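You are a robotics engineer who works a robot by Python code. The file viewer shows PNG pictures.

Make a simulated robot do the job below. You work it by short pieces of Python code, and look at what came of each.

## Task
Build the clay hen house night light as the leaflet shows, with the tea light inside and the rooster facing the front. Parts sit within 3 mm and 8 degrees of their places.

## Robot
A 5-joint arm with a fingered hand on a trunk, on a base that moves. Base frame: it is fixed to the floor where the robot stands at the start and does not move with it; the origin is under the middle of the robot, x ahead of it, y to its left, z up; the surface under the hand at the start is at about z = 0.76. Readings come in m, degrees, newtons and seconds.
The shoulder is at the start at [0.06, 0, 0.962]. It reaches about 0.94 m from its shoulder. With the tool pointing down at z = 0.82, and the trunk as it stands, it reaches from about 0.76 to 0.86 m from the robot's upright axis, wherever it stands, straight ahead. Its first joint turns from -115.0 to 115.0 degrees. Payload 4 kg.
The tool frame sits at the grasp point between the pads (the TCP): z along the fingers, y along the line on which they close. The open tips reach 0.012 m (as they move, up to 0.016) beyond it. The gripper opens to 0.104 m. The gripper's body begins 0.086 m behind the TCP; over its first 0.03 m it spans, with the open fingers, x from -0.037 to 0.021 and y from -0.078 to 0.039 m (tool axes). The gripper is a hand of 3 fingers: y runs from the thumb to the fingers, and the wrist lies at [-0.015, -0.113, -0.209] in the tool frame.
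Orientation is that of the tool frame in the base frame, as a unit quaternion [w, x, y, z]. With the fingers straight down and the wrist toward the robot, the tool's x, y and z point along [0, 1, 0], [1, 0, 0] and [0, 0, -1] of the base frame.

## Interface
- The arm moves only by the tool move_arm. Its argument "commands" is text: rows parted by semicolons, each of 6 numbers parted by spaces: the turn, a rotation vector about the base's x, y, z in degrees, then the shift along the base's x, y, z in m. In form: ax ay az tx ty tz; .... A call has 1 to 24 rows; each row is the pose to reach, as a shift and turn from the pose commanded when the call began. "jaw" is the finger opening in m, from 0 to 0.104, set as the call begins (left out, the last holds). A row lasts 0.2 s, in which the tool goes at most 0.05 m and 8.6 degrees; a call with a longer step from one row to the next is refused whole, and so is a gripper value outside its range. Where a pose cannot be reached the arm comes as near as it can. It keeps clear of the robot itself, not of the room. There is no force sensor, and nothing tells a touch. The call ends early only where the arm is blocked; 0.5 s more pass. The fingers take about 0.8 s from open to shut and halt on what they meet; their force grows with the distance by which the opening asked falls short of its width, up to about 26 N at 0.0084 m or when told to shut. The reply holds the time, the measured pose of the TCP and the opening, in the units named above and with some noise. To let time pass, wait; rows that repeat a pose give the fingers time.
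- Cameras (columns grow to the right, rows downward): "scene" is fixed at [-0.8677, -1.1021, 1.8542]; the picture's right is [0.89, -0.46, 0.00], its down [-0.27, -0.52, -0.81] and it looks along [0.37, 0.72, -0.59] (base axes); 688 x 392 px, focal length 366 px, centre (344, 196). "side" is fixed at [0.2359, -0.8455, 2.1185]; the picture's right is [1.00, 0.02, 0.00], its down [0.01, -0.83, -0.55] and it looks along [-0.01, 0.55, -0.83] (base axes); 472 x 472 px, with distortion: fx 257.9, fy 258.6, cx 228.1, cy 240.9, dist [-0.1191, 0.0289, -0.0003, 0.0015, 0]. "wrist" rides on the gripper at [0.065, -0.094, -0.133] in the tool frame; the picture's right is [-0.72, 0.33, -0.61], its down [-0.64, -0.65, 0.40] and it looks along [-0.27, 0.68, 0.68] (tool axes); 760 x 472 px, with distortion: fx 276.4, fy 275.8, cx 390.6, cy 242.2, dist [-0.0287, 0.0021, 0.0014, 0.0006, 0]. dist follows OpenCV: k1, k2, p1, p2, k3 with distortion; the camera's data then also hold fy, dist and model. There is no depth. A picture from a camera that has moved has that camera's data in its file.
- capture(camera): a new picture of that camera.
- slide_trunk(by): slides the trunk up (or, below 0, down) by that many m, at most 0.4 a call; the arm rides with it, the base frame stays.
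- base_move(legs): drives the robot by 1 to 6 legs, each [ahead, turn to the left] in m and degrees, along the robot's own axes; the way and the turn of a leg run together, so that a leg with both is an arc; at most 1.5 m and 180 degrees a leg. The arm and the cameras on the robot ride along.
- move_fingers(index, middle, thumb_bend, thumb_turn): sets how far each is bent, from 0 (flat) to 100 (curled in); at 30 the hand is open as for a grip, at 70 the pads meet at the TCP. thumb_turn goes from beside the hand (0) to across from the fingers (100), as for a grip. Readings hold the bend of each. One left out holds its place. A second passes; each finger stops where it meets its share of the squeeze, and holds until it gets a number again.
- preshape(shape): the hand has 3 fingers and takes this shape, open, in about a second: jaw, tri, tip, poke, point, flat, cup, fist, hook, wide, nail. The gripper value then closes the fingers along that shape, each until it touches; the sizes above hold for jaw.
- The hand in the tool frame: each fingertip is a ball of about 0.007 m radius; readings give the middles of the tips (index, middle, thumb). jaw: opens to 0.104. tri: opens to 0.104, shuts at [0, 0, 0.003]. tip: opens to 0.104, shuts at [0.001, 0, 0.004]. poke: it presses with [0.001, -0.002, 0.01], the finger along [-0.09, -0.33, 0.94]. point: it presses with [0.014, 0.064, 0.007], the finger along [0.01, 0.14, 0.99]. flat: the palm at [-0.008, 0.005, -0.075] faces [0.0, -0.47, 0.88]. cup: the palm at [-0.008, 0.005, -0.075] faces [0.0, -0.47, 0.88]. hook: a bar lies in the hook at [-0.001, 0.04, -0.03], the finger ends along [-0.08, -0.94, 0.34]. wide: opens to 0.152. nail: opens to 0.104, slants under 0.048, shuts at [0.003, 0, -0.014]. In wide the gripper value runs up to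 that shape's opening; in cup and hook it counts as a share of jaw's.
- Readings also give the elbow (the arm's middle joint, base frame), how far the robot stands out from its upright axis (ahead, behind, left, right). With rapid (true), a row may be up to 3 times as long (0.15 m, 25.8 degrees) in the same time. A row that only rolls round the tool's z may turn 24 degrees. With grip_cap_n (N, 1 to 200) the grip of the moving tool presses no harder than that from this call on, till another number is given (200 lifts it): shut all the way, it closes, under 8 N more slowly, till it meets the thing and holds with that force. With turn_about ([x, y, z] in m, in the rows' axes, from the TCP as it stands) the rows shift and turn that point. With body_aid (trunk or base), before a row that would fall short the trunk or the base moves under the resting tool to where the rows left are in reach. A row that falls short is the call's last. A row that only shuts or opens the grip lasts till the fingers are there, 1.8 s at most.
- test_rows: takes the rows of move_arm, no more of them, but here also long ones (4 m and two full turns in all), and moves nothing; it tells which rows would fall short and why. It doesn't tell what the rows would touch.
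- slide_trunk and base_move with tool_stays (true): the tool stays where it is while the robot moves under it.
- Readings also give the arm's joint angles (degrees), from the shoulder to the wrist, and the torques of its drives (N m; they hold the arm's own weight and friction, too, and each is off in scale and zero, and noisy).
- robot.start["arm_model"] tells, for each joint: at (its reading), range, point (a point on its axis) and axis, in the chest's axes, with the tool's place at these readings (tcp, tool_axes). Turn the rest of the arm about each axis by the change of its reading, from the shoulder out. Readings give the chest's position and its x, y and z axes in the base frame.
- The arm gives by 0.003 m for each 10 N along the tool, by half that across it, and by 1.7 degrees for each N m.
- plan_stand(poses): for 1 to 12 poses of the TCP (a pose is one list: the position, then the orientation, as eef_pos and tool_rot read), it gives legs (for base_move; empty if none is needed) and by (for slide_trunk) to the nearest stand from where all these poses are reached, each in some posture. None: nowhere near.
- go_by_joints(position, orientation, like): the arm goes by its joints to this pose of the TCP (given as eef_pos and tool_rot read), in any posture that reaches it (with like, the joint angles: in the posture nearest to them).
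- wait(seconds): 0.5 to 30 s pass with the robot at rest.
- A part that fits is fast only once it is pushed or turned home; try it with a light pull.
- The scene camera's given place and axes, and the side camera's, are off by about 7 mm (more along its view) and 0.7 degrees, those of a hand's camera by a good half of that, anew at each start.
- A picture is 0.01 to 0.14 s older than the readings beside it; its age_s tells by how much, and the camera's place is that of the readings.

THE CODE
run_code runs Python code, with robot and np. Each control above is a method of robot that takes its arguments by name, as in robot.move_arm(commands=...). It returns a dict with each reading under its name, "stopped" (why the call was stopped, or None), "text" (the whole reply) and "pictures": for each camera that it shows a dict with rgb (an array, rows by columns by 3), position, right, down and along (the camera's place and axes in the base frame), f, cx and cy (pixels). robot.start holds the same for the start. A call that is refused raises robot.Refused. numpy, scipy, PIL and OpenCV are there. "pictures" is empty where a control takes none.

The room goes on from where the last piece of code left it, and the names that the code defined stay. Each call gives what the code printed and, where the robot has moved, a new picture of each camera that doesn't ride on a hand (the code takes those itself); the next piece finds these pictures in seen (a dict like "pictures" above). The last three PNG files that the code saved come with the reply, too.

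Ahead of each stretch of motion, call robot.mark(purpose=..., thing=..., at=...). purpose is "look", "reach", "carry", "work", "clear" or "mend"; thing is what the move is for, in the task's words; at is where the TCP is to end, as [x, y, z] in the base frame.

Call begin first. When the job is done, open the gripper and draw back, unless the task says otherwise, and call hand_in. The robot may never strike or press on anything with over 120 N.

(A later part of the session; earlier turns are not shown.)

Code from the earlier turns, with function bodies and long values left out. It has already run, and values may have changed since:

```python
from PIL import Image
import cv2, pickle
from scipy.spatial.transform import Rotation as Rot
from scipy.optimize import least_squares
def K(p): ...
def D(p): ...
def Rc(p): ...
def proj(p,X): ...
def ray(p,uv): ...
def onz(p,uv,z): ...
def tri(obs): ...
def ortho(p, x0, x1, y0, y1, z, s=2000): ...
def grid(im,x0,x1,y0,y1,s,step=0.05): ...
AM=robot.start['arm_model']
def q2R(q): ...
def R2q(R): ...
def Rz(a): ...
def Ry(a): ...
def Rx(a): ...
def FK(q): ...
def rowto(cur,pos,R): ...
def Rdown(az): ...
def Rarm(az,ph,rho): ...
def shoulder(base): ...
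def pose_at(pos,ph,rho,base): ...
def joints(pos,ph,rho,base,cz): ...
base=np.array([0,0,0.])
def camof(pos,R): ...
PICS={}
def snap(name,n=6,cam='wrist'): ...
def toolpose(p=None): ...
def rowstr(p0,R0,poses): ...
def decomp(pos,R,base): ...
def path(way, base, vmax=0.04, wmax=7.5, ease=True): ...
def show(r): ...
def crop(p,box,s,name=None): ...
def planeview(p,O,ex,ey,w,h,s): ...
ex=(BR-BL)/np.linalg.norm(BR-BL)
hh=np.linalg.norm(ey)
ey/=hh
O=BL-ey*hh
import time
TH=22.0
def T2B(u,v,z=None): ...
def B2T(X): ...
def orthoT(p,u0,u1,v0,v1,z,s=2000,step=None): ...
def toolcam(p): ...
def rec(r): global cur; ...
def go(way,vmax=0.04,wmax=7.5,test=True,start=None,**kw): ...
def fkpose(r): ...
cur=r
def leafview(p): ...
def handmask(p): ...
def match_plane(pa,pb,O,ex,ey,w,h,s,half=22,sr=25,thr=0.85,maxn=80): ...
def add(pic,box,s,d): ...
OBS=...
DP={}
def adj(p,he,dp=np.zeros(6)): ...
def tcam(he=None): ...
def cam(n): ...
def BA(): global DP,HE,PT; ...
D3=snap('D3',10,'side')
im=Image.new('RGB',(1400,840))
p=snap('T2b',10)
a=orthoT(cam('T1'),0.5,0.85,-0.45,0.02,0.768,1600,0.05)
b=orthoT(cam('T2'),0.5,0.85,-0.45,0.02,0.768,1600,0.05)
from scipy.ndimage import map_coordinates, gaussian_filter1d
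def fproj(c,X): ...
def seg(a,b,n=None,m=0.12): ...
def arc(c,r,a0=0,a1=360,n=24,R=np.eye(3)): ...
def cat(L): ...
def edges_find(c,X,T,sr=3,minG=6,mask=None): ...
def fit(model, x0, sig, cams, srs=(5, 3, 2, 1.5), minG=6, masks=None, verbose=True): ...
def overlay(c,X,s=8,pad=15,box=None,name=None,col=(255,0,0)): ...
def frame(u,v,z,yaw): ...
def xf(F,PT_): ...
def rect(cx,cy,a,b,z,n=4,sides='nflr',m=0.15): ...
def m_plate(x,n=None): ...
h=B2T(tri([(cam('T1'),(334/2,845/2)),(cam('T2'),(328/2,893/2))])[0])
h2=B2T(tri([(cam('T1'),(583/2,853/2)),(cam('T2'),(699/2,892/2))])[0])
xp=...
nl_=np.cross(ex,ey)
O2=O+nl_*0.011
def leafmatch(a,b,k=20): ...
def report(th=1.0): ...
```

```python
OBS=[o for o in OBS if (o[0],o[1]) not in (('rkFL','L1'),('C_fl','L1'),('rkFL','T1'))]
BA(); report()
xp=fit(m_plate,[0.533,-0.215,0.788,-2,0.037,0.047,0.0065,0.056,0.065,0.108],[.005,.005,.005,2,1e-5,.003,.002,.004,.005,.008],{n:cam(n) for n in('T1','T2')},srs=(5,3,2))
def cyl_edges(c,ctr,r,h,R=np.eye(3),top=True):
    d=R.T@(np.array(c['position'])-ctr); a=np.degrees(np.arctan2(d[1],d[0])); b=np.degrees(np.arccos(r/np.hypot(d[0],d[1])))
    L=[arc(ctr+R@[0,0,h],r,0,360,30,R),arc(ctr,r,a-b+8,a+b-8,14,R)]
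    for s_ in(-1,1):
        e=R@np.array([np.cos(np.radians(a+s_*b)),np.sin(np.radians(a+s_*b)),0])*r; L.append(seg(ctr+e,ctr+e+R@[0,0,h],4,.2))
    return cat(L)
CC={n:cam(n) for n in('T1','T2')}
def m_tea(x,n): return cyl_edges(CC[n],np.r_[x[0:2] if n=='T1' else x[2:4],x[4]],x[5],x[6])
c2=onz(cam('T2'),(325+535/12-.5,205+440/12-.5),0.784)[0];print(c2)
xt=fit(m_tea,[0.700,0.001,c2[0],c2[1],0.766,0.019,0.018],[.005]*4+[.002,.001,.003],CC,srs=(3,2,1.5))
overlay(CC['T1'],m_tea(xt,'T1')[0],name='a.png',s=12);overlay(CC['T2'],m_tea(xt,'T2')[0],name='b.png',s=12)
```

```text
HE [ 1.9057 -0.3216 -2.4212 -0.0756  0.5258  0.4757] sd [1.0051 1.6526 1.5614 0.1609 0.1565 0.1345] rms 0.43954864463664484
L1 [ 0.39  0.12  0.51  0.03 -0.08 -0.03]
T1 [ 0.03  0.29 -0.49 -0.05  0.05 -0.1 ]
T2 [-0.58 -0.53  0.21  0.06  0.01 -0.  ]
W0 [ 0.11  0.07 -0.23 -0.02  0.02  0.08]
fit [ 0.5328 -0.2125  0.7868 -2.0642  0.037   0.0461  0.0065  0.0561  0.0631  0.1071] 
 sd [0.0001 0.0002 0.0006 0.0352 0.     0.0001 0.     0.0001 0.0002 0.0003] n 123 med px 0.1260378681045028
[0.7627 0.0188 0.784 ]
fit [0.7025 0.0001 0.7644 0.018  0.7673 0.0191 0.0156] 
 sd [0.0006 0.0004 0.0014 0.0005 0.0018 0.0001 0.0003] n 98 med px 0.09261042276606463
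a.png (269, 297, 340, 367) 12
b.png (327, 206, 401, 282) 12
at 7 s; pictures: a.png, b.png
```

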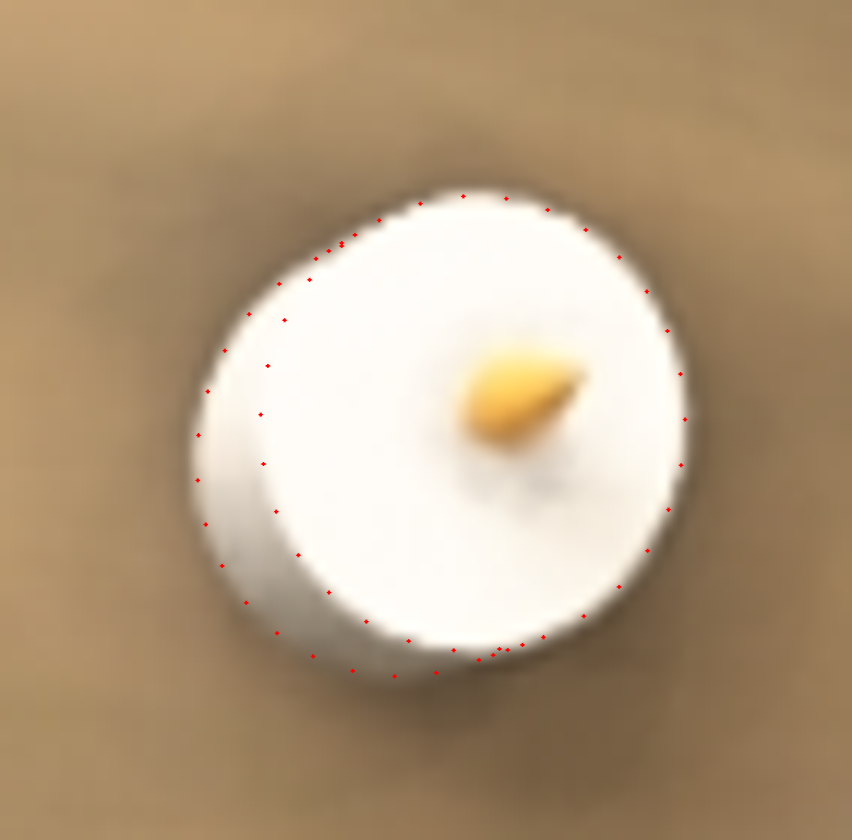

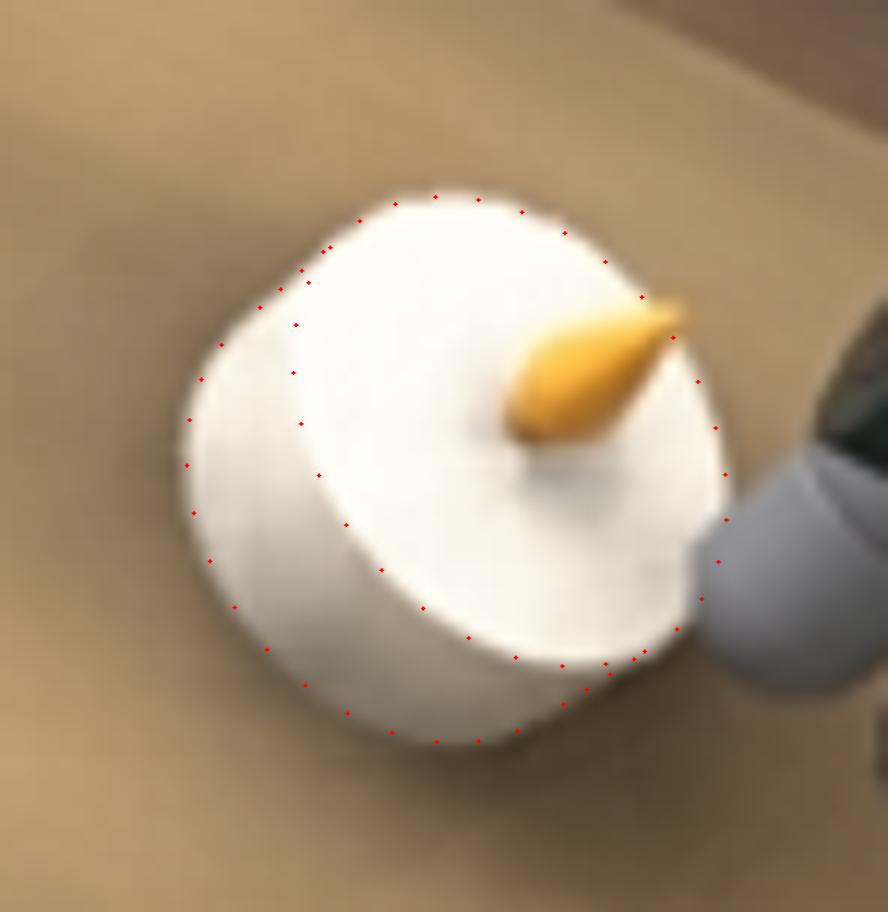

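```python
robot.mark(purpose='reach',thing='tea light',at=[0.7644,0.0195,0.782])
go([[0.75,0.016,0.826,53,0],[0.7644,0.0195,0.808,53,0],[0.7644,0.0195,0.7825,53,0]],vmax=0.022); time.sleep(0.6)
p=snap('T3',6); print(toolpose(p)[0]); c=cam('T3'); CC['T3']=c
x3=fit(lambda x,n:cyl_edges(c,x,0.019,0.016),[0.7644,0.018,0.767],[.003]*3,{'T3':c})
t,R=toolpose(p); print('in tool',R.T@(x3-t))
overlay(c,cyl_edges(c,x3,0.019,0.016)[0],name='a.png',pad=50)
```

```text
t 8.5 pos [0.7648, 0.0168, 0.7822] q [-0.001, 0.704, 0.71, -0.004] w 0.0611 bend [47.0, 47.0, 46.0, 100.0] J [-0.1, 48.1, 0.0, 76.1, 0.0, 19.1, -0.5] tau [0.67, -19.37, -0.17, -9.55, 0.04, -1.01, 0.14] base [-0.0044, 0.0011, 0.2] chest [0.0006, -0.0003, 0.9626]  
cam-tool [0.7663 0.0156 0.7825] [ 0.09 53.21 -0.66] rows 6
[0.7663 0.0156 0.7825]
fit [0.7648 0.0161 0.7686] 
 sd [0.0002 0.0002 0.0003] n 51 med px 0.15537523880188459
in tool [ 0.0006 -0.0014  0.014 ]
a.png (297, 219, 459, 383) 7
at 9 s; pictures: scene, side, a.png
```

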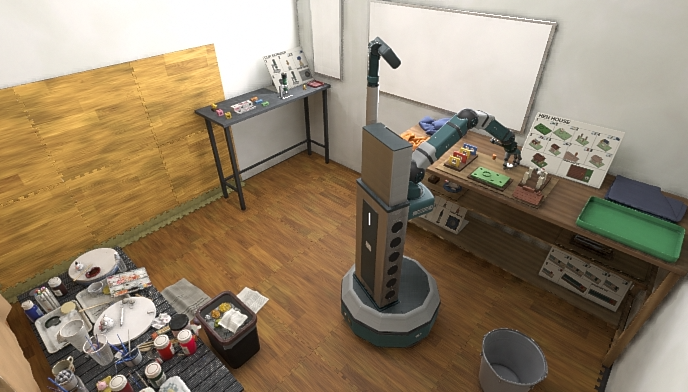

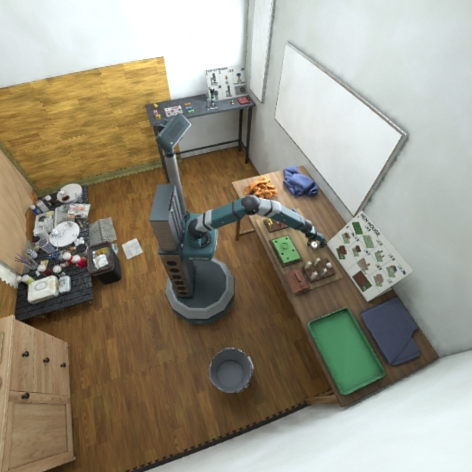

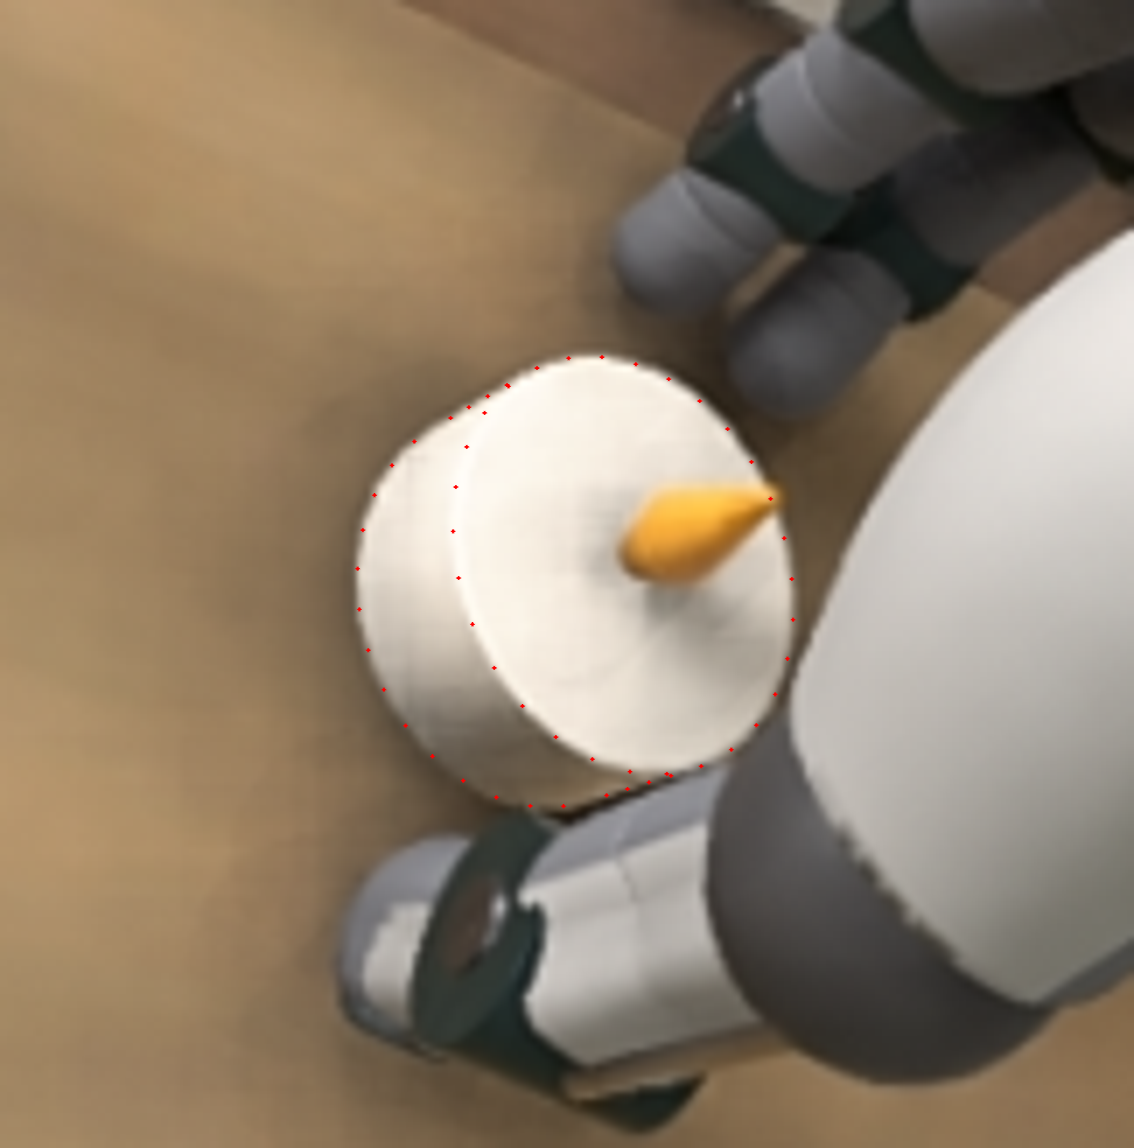

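```python
import re,ast
def cmd_tips():
    out=[]
    for k in range(5):
        d=(k-2)*0.0002
        t=robot.test_rows(commands='0 0 0 %.4f %.4f %.4f'%(d,d,d))['text']
        out.append(np.array(ast.literal_eval(t.split('(base frame): ')[1].split('\n')[0]))-d)
    return np.mean(out,0)
Rcmd=np.array(AM['tool_axes']).T; U,S_,Vt=np.linalg.svd(Rcmd); Rcmd=U@Vt
for n,(pos,ph,rho) in (('W0',([0.83,-0.07,0.985],41,35)),('L1',([0.689,0.004,0.93],53,0)),('T1',([0.699,0.003,0.825],53,0)),('T2',([0.7644,0.0195,0.7825],53,0))):
    Rcmd=pose_at(pos,ph,rho,base)[0]@toolpose(PICS[n])[1].T@Rcmd
ft=np.array(cur['fingertips']); tips=cmd_tips()
pc=(tips-ft@Rcmd.T); print(pc, decomp(pc.mean(0),Rcmd,base))
Rk=Rot.align_vectors(tips-tips.mean(0),ft-ft.mean(0))[0].as_matrix(); print(decomp(pc.mean(0),Rk,base),Rot.from_matrix(Rk@Rcmd.T).as_rotvec(degrees=True))
print(Rot.from_matrix(toolpose()[1]@Rcmd.T).as_rotvec(degrees=True))
CMD=[pc.mean(0),Rcmd]
def send(ps_,test=True,**kw):
    global CMD
    assert len(ps_)<=24,len(ps_)
    rows=rowstr(CMD[0],CMD[1],ps_)
    if test:
        t=robot.test_rows(commands=rows)['text']
        if not t.startswith('every row'): print(t); raise RuntimeError('not in reach')
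    rec(robot.move_arm(commands=rows,**kw)); CMD=[np.array(ps_[-1][0]),ps_[-1][1]]
    time.sleep(0.5)
    p1,R1=toolpose(); print(' rows',len(ps_),'meas-cmd mm',((p1-CMD[0])*1000).round(1),((np.array(cur['eef_pos'])-CMD[0])*1000).round(1),'deg',Rot.from_matrix(R1@CMD[1].T).as_rotvec(degrees=True).round(2),'tips',cur['fingertips'])
def go(way,vmax=0.04,wmax=7.5,ease=True,**kw):
    az,ph,rho=decomp(CMD[0],CMD[1],base)
    send(path([list(CMD[0])+[ph,rho]]+[list(w) for w in way],base,vmax,wmax,ease),**kw)
def grip(jaw,**kw): send([tuple(CMD)],jaw=jaw,**kw)
grip(0.0,grip_cap_n=10)
p=snap('T4',4); c=cam('T4'); t,R=toolpose(p)
x3=fit(lambda x,n:cyl_edges(c,x,0.019,0.016),x3,[.003]*3,{'T4':c}); print('in tool',R.T@(x3-t))
overlay(c,cyl_edges(c,x3,0.019,0.016)[0],name='a.png',pad=50)
```

```text
[[0.7635 0.0169 0.7844]
 [0.7637 0.0172 0.7846]
 [0.7631 0.017  0.7843]] (np.float64(0.09022406459853319), np.float64(53.21822414571644), np.float64(-0.4313186492588166))
(np.float64(0.30230589059234464), np.float64(53.01251504551116), np.float64(-0.7212802526529944)) [-0.6455 -0.2079  0.0897]
[-0.3949 -0.0098 -0.0057]
t 10.2 pos [0.7645, 0.0168, 0.7826] q [0.0, 0.704, 0.71, -0.003] w 0.0297 bend [59.0, 61.0, 56.0, 100.0] J [-0.1, 48.0, 0.0, 76.1, 0.0, 19.1, -0.5] tau [0.61, -19.53, -0.23, -9.41, 0.03, -0.77, 0.09] base [-0.0044, 0.0011, 0.2] chest [0.0005, -0.0002, 0.9626]  
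 rows 1 meas-cmd mm [ 2.8 -1.4 -1.3] [ 1.1 -0.2 -1.8] deg [-0.4  -0.06 -0.01] tips [[0.0068, 0.0209, 0.0031], [-0.0107, 0.0191, 0.0038], [0.0006, -0.0261, 0.003]]
fit [0.7649 0.0161 0.7689] 
 sd [0.0003 0.0002 0.0004] n 49 med px 0.14315898650635933
in tool [ 0.0006 -0.0013  0.0142]
a.png (297, 219, 459, 383) 7
at 10 s; pictures: scene, side, a.png
```

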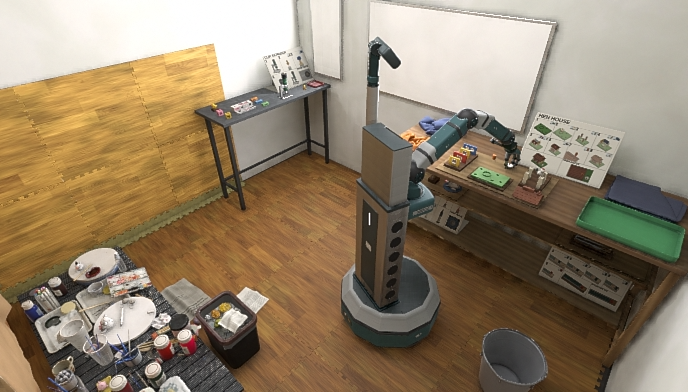

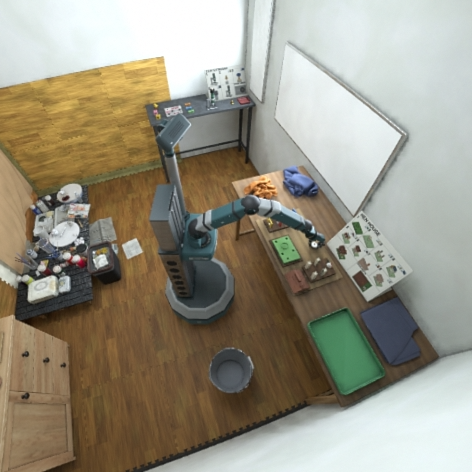

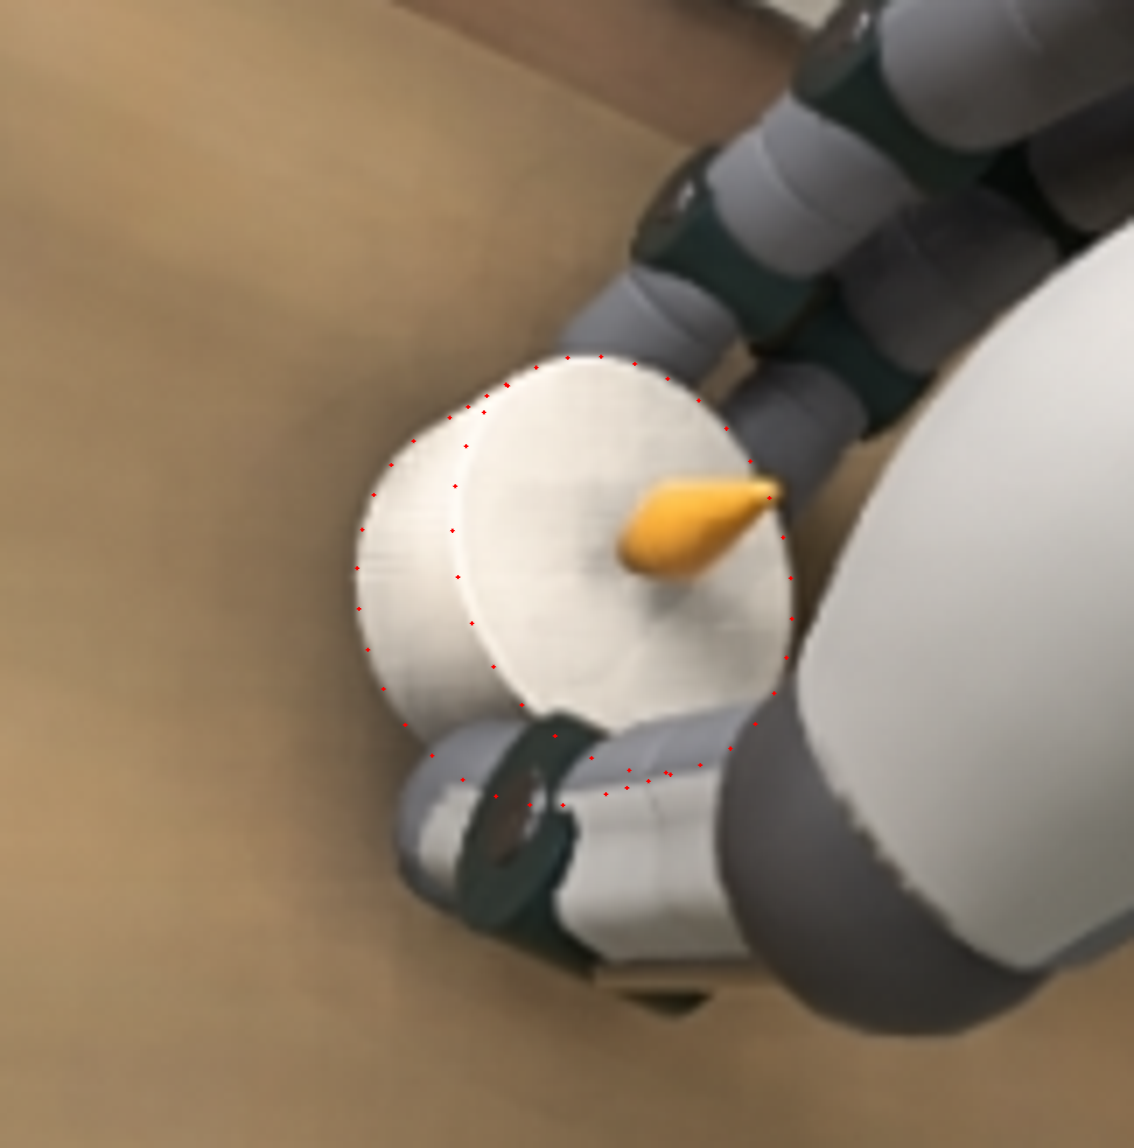

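```python
hc=T2B(xp[0],xp[1]); print(hc)
robot.mark(purpose='carry',thing='tea light',at=[hc[0]+.002,hc[1],0.802])
go([[0.758,0.017,0.815,53,0],[0.69,0.011,0.85,53,0],[0.60,0.004,0.85,53,0],[hc[0]+.002,hc[1],0.828,53,0]],vmax=0.035)
p=snap('T5',6); c=cam('T5'); t,R=toolpose(p); crop(p,(0,0,760,472),2,'a.png')
tea_t=fit(lambda x,n:cyl_edges(tcam(),x,0.019,0.016,np.diag([1,-1,-1.])),[0.0006,-0.0013,0.014],[.002]*3,{'x':dict(tcam(),f32=p['f32'])})
```

```text
[0.5736 0.0025]
t 12.3 pos [0.5758, 0.0018, 0.8291] q [0.0, 0.715, 0.699, -0.002] w 0.028 bend [59.0, 61.0, 57.0, 100.0] J [1.5, 17.3, 0.0, 120.3, 0.0, 5.5, -0.3] tau [0.62, -11.22, -0.35, -9.04, 0.05, -0.77, 0.13] base [-0.0044, 0.0011, 0.2] chest [0.0005, -0.0002, 0.9626]  
 rows 8 meas-cmd mm [ 1.1 -1.2  0.7] [ 0.2 -0.7  1.1] deg [-0.23  0.15  0.16] tips [[0.0068, 0.0209, 0.0031], [-0.0108, 0.0195, 0.0032], [0.0006, -0.0261, 0.003]]
fit [ 0.0006 -0.0009  0.0143] 
 sd [0.0002 0.0003 0.0004] n 46 med px 0.21285547747287914
at 12 s; pictures: scene, side, a.png
```

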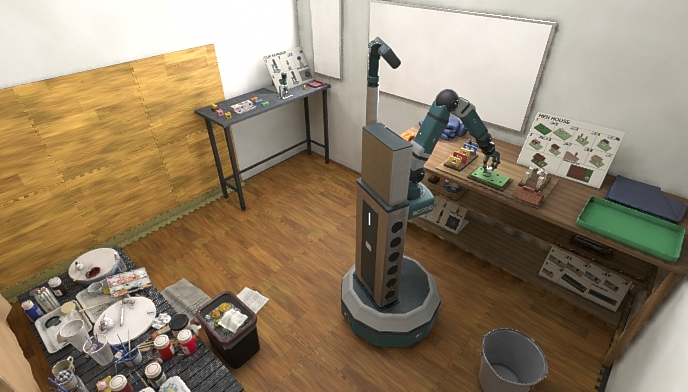

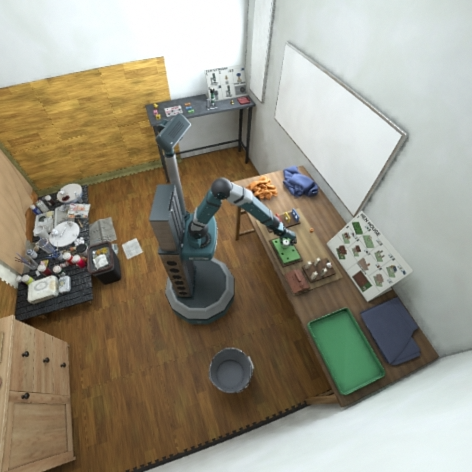

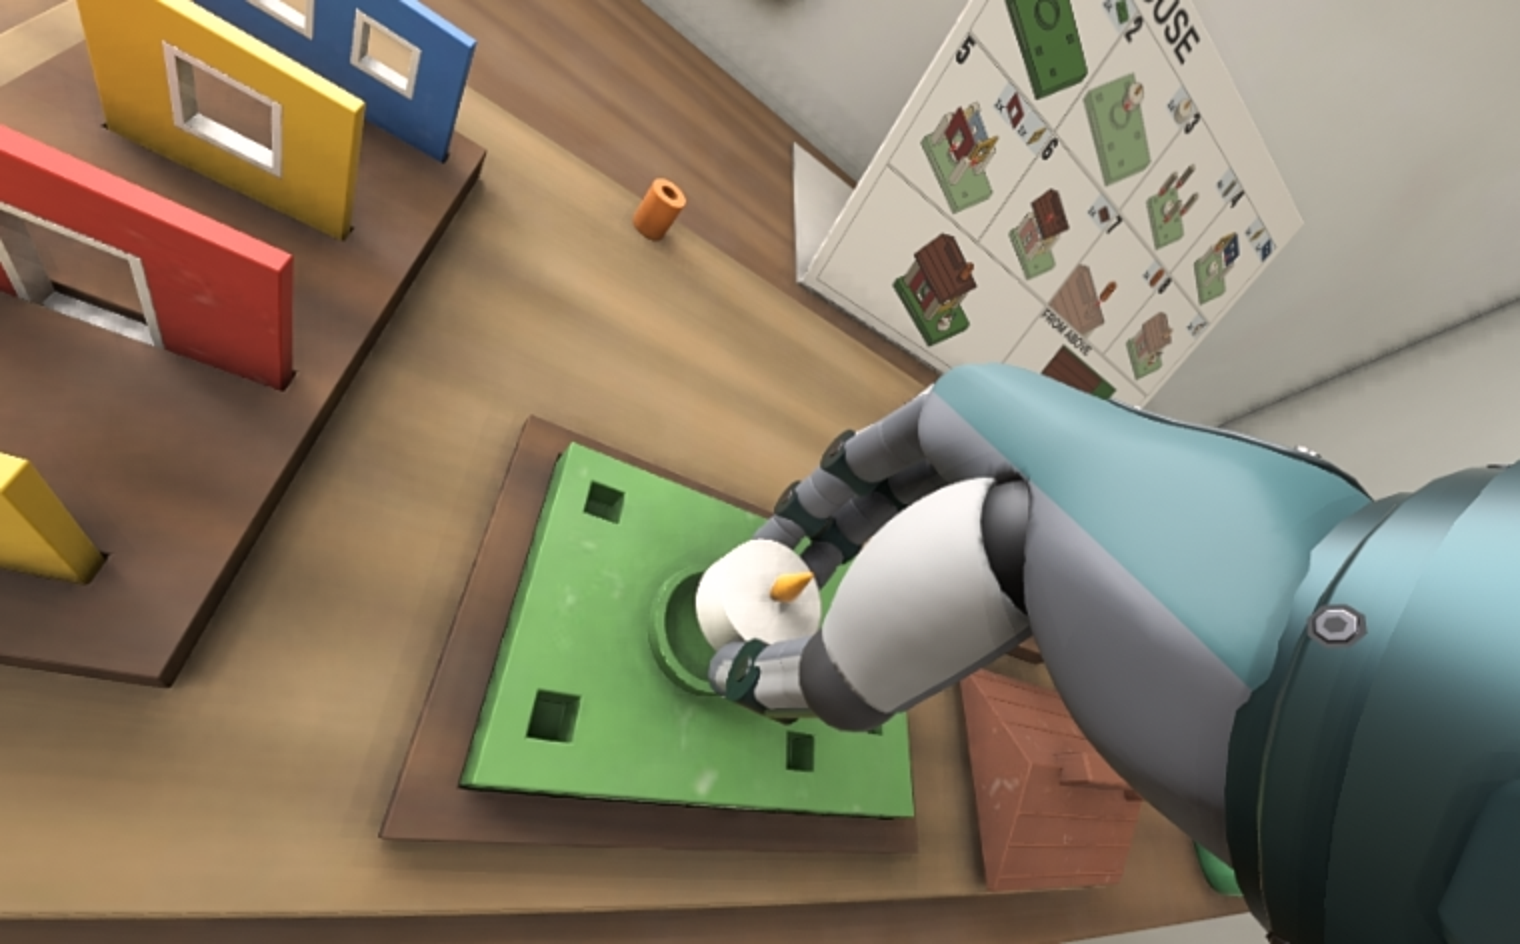

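```python
crop(PICS['T5'],(215,205,465,425),6,'a.png'); crop(PICS['T5'],(0,0,255,210),6,'b.png')
```

```text
at 12 s; pictures: a.png, b.png
```

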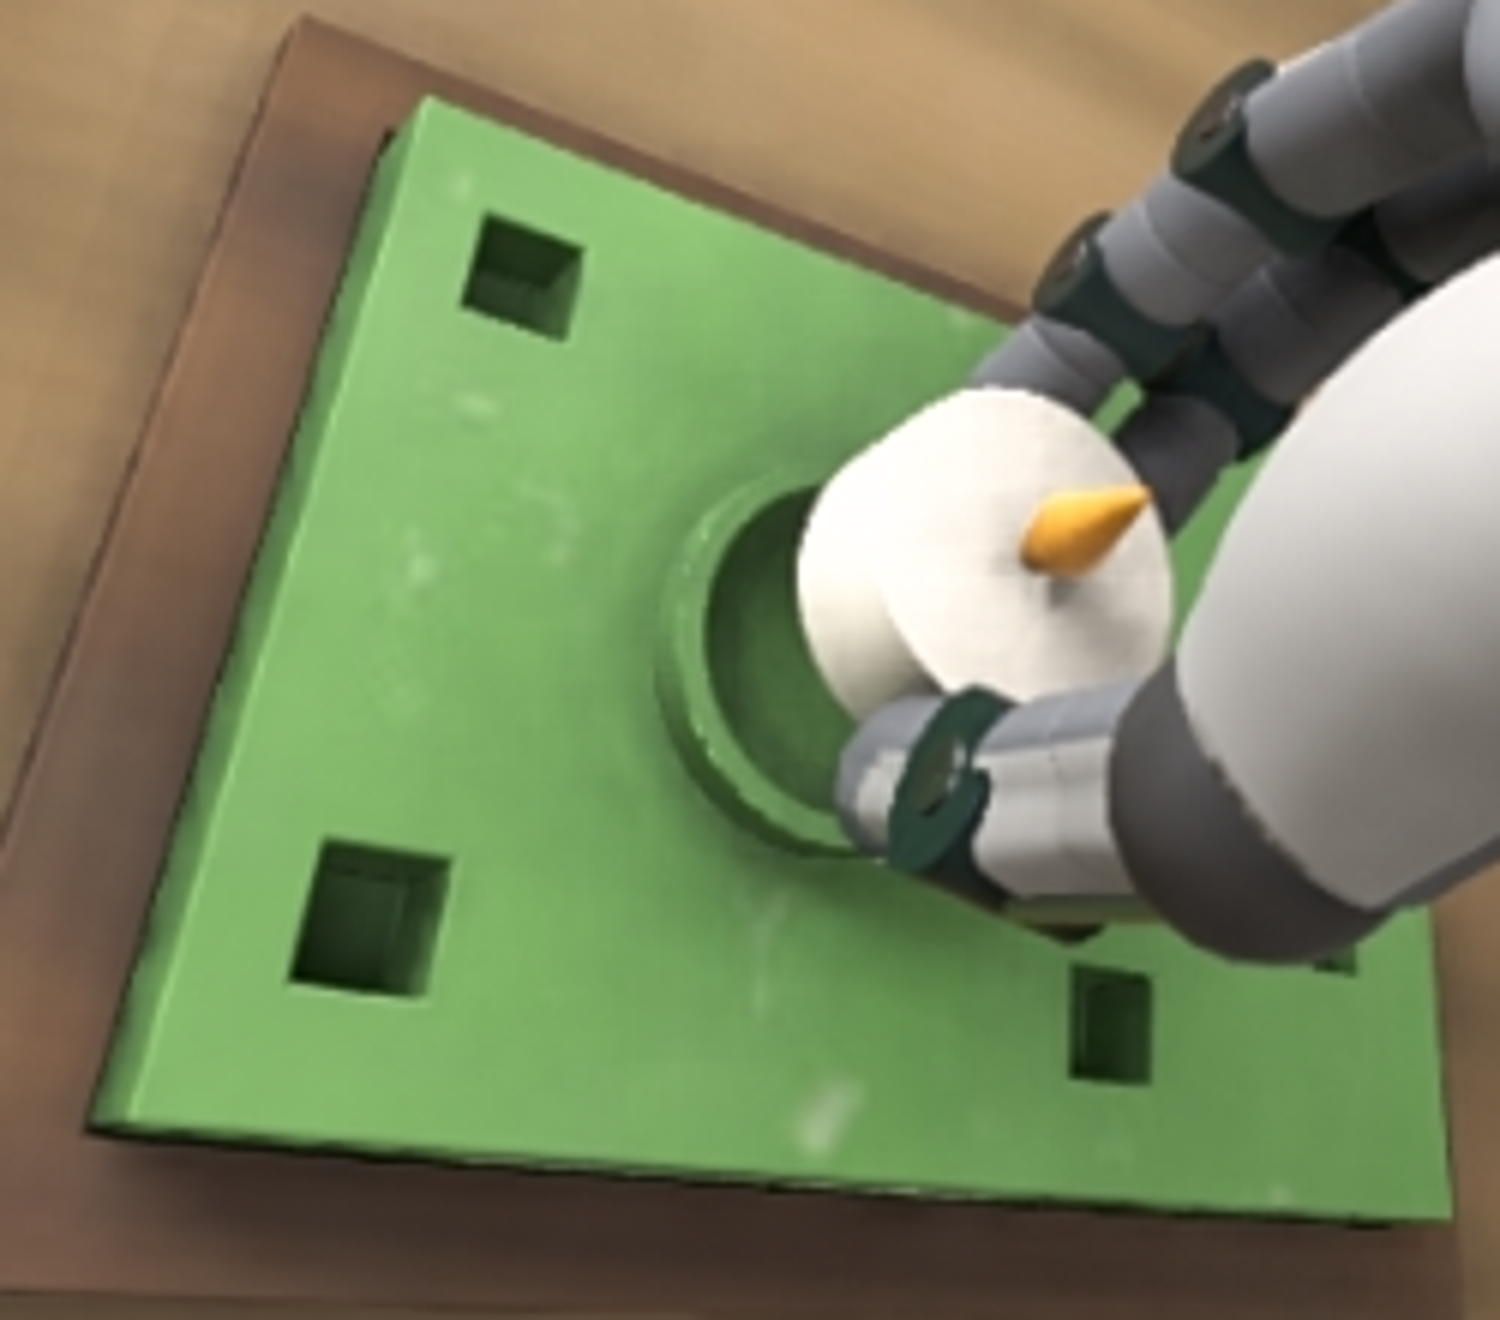

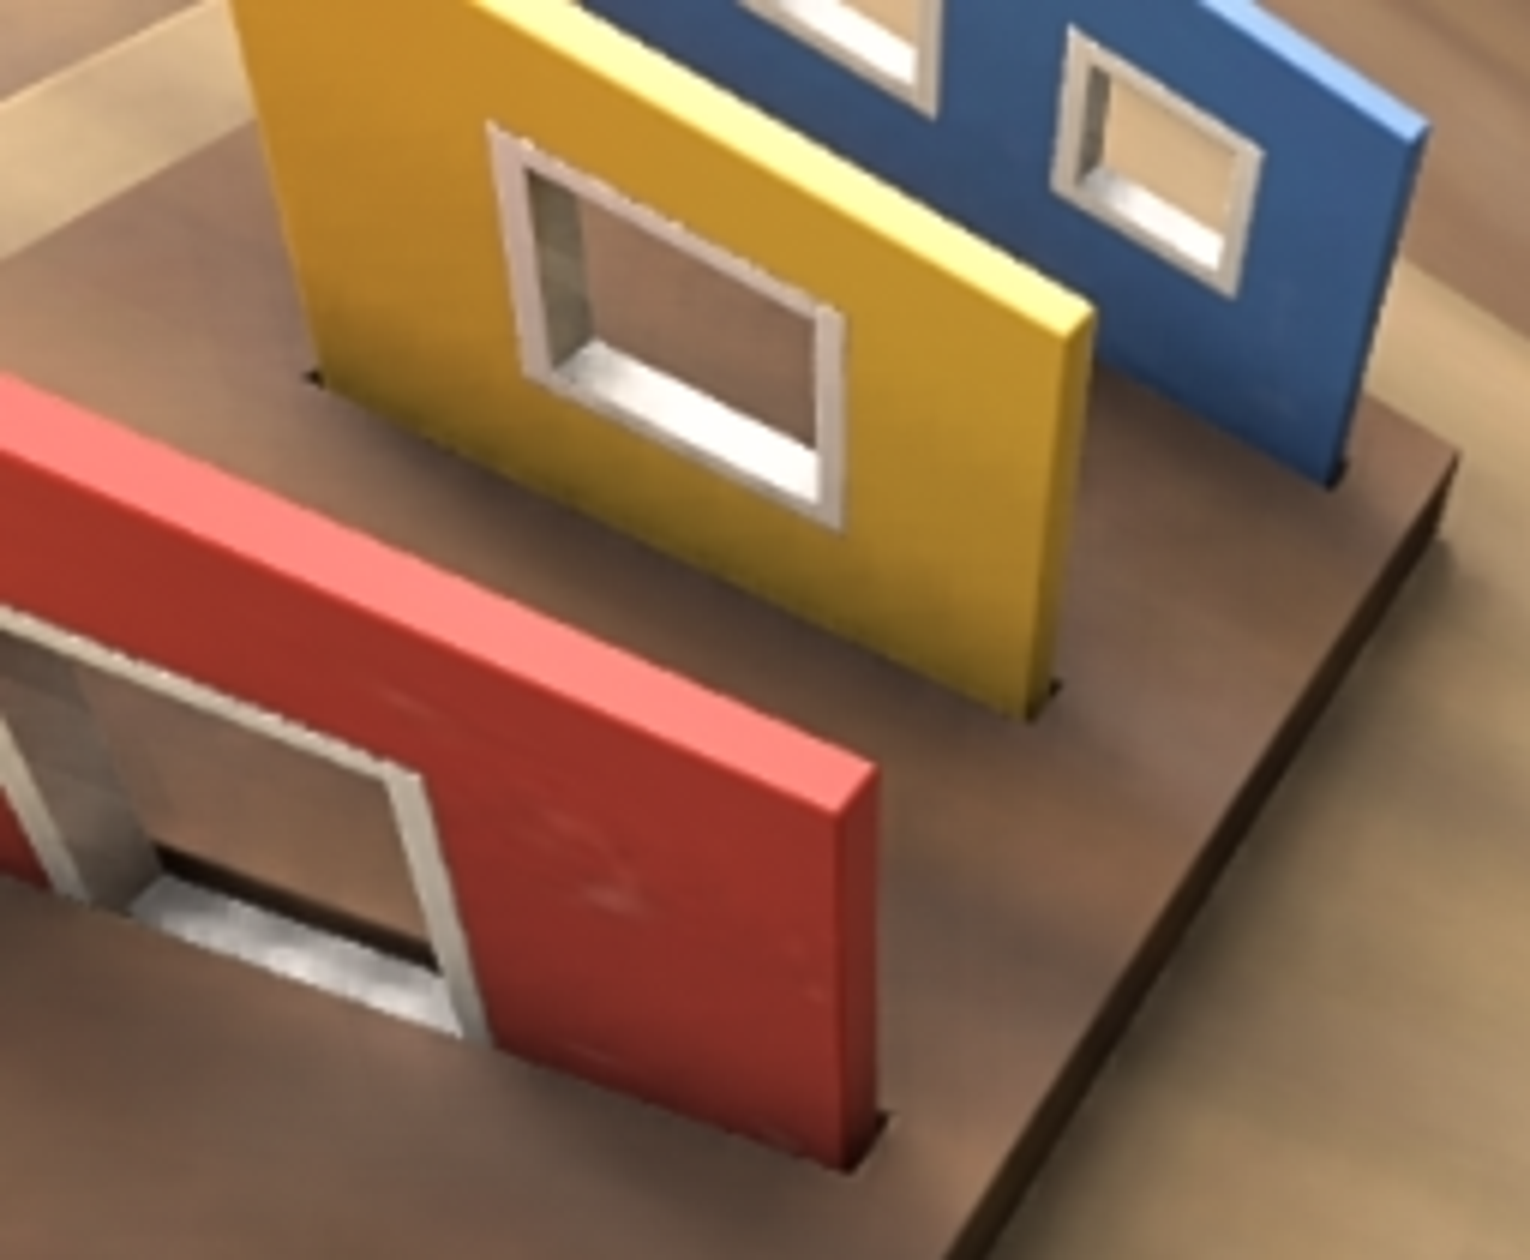

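```python
add('T5',(215,205),6,dict(plFL=(429,96),hBL_fl=(485,211),hBL_fr=(586,249),hBL_nr=(565,342),hBL_nl=(459,304)))
add('T5',(0,0),6,dict(wrFR=(1458,454),blue_fr=(1430,121)))
add('T5',(0,0),2,dict(chim=(669,192),stand=(794,143)))
leafmatch('T2','T5',15);leafmatch('L1','T5',10);leafmatch('T2','T3',10)
BA();report()
def m_plate2(x,n=None):
    L=[rect(su*x[4],sv*x[5],x[6],x[6],0,4,m=.25) for su in(1,-1) for sv in(1,-1) if not(n=='T5' and su==1 and sv==-1)]
    if n=='T5':
        L+=[seg((x[7],x[8],0),(x[7],-0.02,0),12,.03),seg((-x[7],x[8],0),(-x[7],-x[9],0),14,.03),arc((0,0,x[11]),x[10],60,170,14)]
    else: L+=[seg((x[7],x[8],0),(x[7],-x[9],0),20,.03),seg((-x[7],x[8],0),(x[7],x[8],0),14,.03),seg((-x[7],-x[9],0),(x[7],-x[9],0),14,.03),arc((0,0,x[11]),x[10],-70,70,14)]
    return xf(frame(*x[:4]),cat(L))
print(B2T(onz(cam('T5'),[(215+370/6-.5,205+917/6-.5),(215+1111/6-.5,205+1024/6-.5),(215+523/6-.5,205+276/6-.5)],0.787)))
xp=fit(m_plate2,list(xp[:4])+[0.038]+list(xp[5:10])+[0.020,0.005],[.005,.005,.005,2,.003,.003,.002,.004,.005,.008,.002,.002],{n:cam(n) for n in('T1','T2','T5')},srs=(5,3,2,1.5))
overlay(cam('T5'),m_plate2(xp,'T5')[0],name='a.png');overlay(cam('T1'),m_plate2(xp,'T1')[0],name='b.png')
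```

```text
T2 T5 15
L1 T5 10
T2 T3 10
HE [ 2.4453 -0.6153 -3.0304 -0.0095  0.4419  0.4897] sd [0.9643 1.5724 1.5332 0.1327 0.1367 0.119 ] rms 0.43913805187285404
L1 [ 0.29  0.04  0.51  0.01 -0.07 -0.03]
T1 [-0.04 -0.09 -0.37 -0.04  0.04 -0.06]
T2 [-0.6  -0.95  0.46  0.02  0.02 -0.  ]
T3 [-0.09  0.29 -0.07  0.03  0.02 -0.01]
T5 [ 0.11  0.41 -0.38  0.    0.   -0.04]
W0 [ 0.26  0.08 -0.11 -0.02 -0.    0.09]
res blue_fr T1 [1.07 0.34]
[[ 0.499  -0.1654  0.787 ]
 [ 0.4956 -0.2586  0.787 ]
 [ 0.5719 -0.168   0.787 ]]
fit [ 0.5331 -0.2123  0.7888 -2.0635  0.0362  0.0459  0.0065  0.0551  0.0628  0.1066  0.0198  0.0077] 
 sd [0.     0.0001 0.0001 0.0268 0.     0.0001 0.     0.     0.0001 0.0002 0.0001 0.0003] n 222 med px 0.13176367179543513
a.png (230, 206, 467, 422) 5
b.png (106, 376, 369, 472) 5
at 12 s; pictures: a.png, b.png
```

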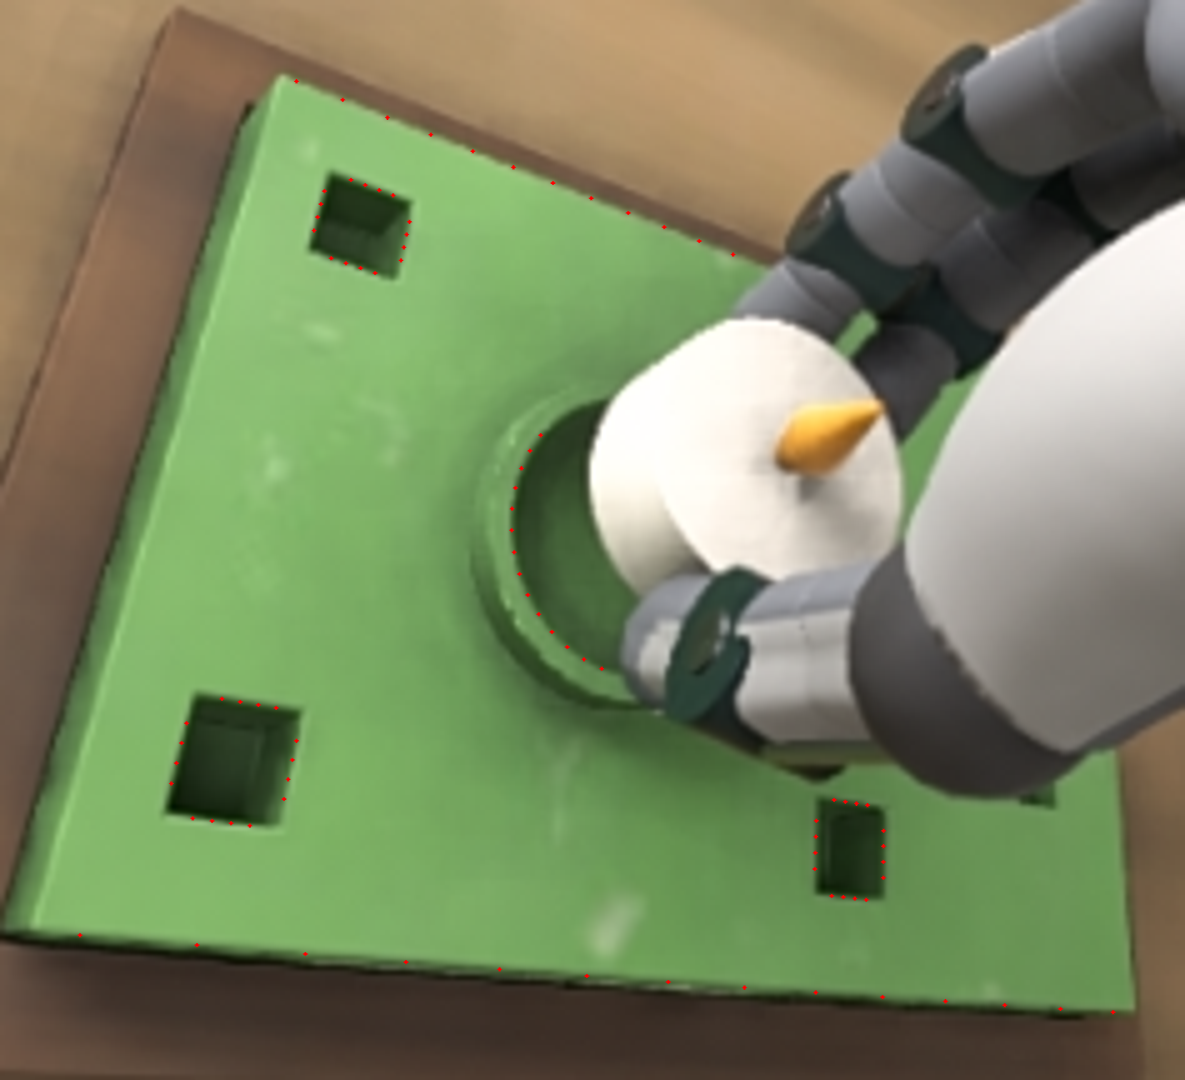

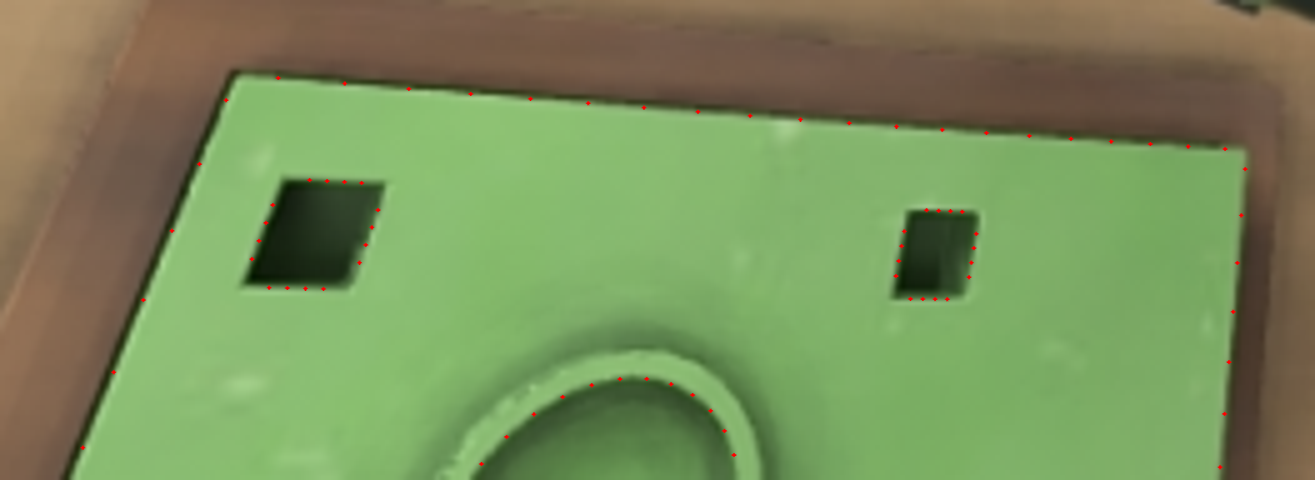

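```python
PLc=T2B(xp[0],xp[1],xp[2]); TH=20.0; PLt=B2T(PLc); PLyaw=22+xp[3]-20; print(PLt,PLyaw)
PLF=(PLc,Rz(TH+PLyaw))
HA,HB=0.036,0.046
def m_pl(F,holes=((1,1),(1,-1),(-1,1),(-1,-1)),ring=None,sides='fn'):
    L=[rect(su*HA,sv*HB,.0065,.0065,0,4,m=.25) for su,sv in holes]
    if 'f' in sides: L.append(seg((.055,.063,0),(.055,-.107,0),20,.02))
    if 'n' in sides: L.append(seg((-.055,.063,0),(-.055,-.107,0),20,.02))
    if 'r' in sides: L.append(seg((-.055,-.107,0),(.055,-.107,0),14,.02))
    if 'l' in sides: L.append(seg((-.055,.063,0),(.055,.063,0),14,.02))
    if ring: L.append(arc((0,0,.0075),.0198,ring[0],ring[1],14))
    return xf(F,cat(L))
def pert(F,x): return F[0]+np.array(x[:3]),Rot.from_rotvec(np.radians(x[3:6])).as_matrix()@F[1]
def rel_tea(n):
    c=cam(n); t,R=toolpose(PICS[n]); t=t+DP.get(n,np.zeros(6))[:3]/1000
    x=fit(lambda x,n:m_pl(pert(PLF,x),((1,1),(-1,1),(-1,-1)),(70,150)),np.zeros(6),[.001]*3+[.1]*3,{n:c},srs=(3,2,1.5))
    y=fit(lambda x,n:cyl_edges(c,x,0.019,0.016),t+R@[0.0006,-0.001,0.0143],[.001,.001,.0005],{n:c},srs=(3,2,1.5))
    d=PLc+x[:3]-y; print('ring - tea mm',(d*1000).round(1)); return d
d=rel_tea('T5')
robot.mark(purpose='carry',thing='tea light',at=[CMD[0][0]+d[0],CMD[0][1]+d[1],0.805])
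go([[CMD[0][0]+d[0],CMD[0][1]+d[1],CMD[0][2]+d[2]+0.011,53,0]],vmax=0.012)
snap('T6',4); d=rel_tea('T6'); crop(PICS['T6'],(300,240,450,380),8,'a.png')
```

```text
[ 0.5401 -0.1936  0.7888] -0.06353837258626527
fit [-0.0003 -0.      0.0005  0.0811 -0.0026 -0.0277] 
 sd [0.0001 0.0001 0.0002 0.0986 0.0906 0.0448] n 98 med px 0.09237794490988177
fit [0.5755 0.0025 0.8144] 
 sd [0.0002 0.0002 0.0003] n 45 med px 0.2915444057791006
ring - tea mm [ -2.    0.3 -25. ]
t 13.2 pos [0.5731, 0.0013, 0.8145] q [-0.002, 0.715, 0.699, -0.002] w 0.028 bend [59.0, 61.0, 57.0, 100.0] J [1.4, 18.7, 0.0, 121.2, 0.0, 3.4, -0.2] tau [0.95, -12.2, -0.23, -9.07, 0.04, -0.97, 0.21] base [-0.0044, 0.0011, 0.2] chest [0.0006, -0.0002, 0.9626]  
 rows 2 meas-cmd mm [ 2.4 -0.7 -0.2] [-0.5 -1.6  0.5] deg [-0.12  0.17  0.18] tips [[0.0068, 0.0209, 0.0031], [-0.0108, 0.0195, 0.0032], [0.0006, -0.0261, 0.003]]
fit [ 0.0012 -0.0007  0.0001  0.0258 -0.0074  0.0264] 
 sd [0.0001 0.0001 0.0001 0.0774 0.0873 0.0459] n 94 med px 0.09382956738295634
fit [0.5746 0.003  0.8   ] 
 sd [0.0003 0.0002 0.0004] n 46 med px 0.3252978000075854
ring - tea mm [  0.4  -0.8 -11.1]
at 13 s; pictures: scene, side, a.png
```

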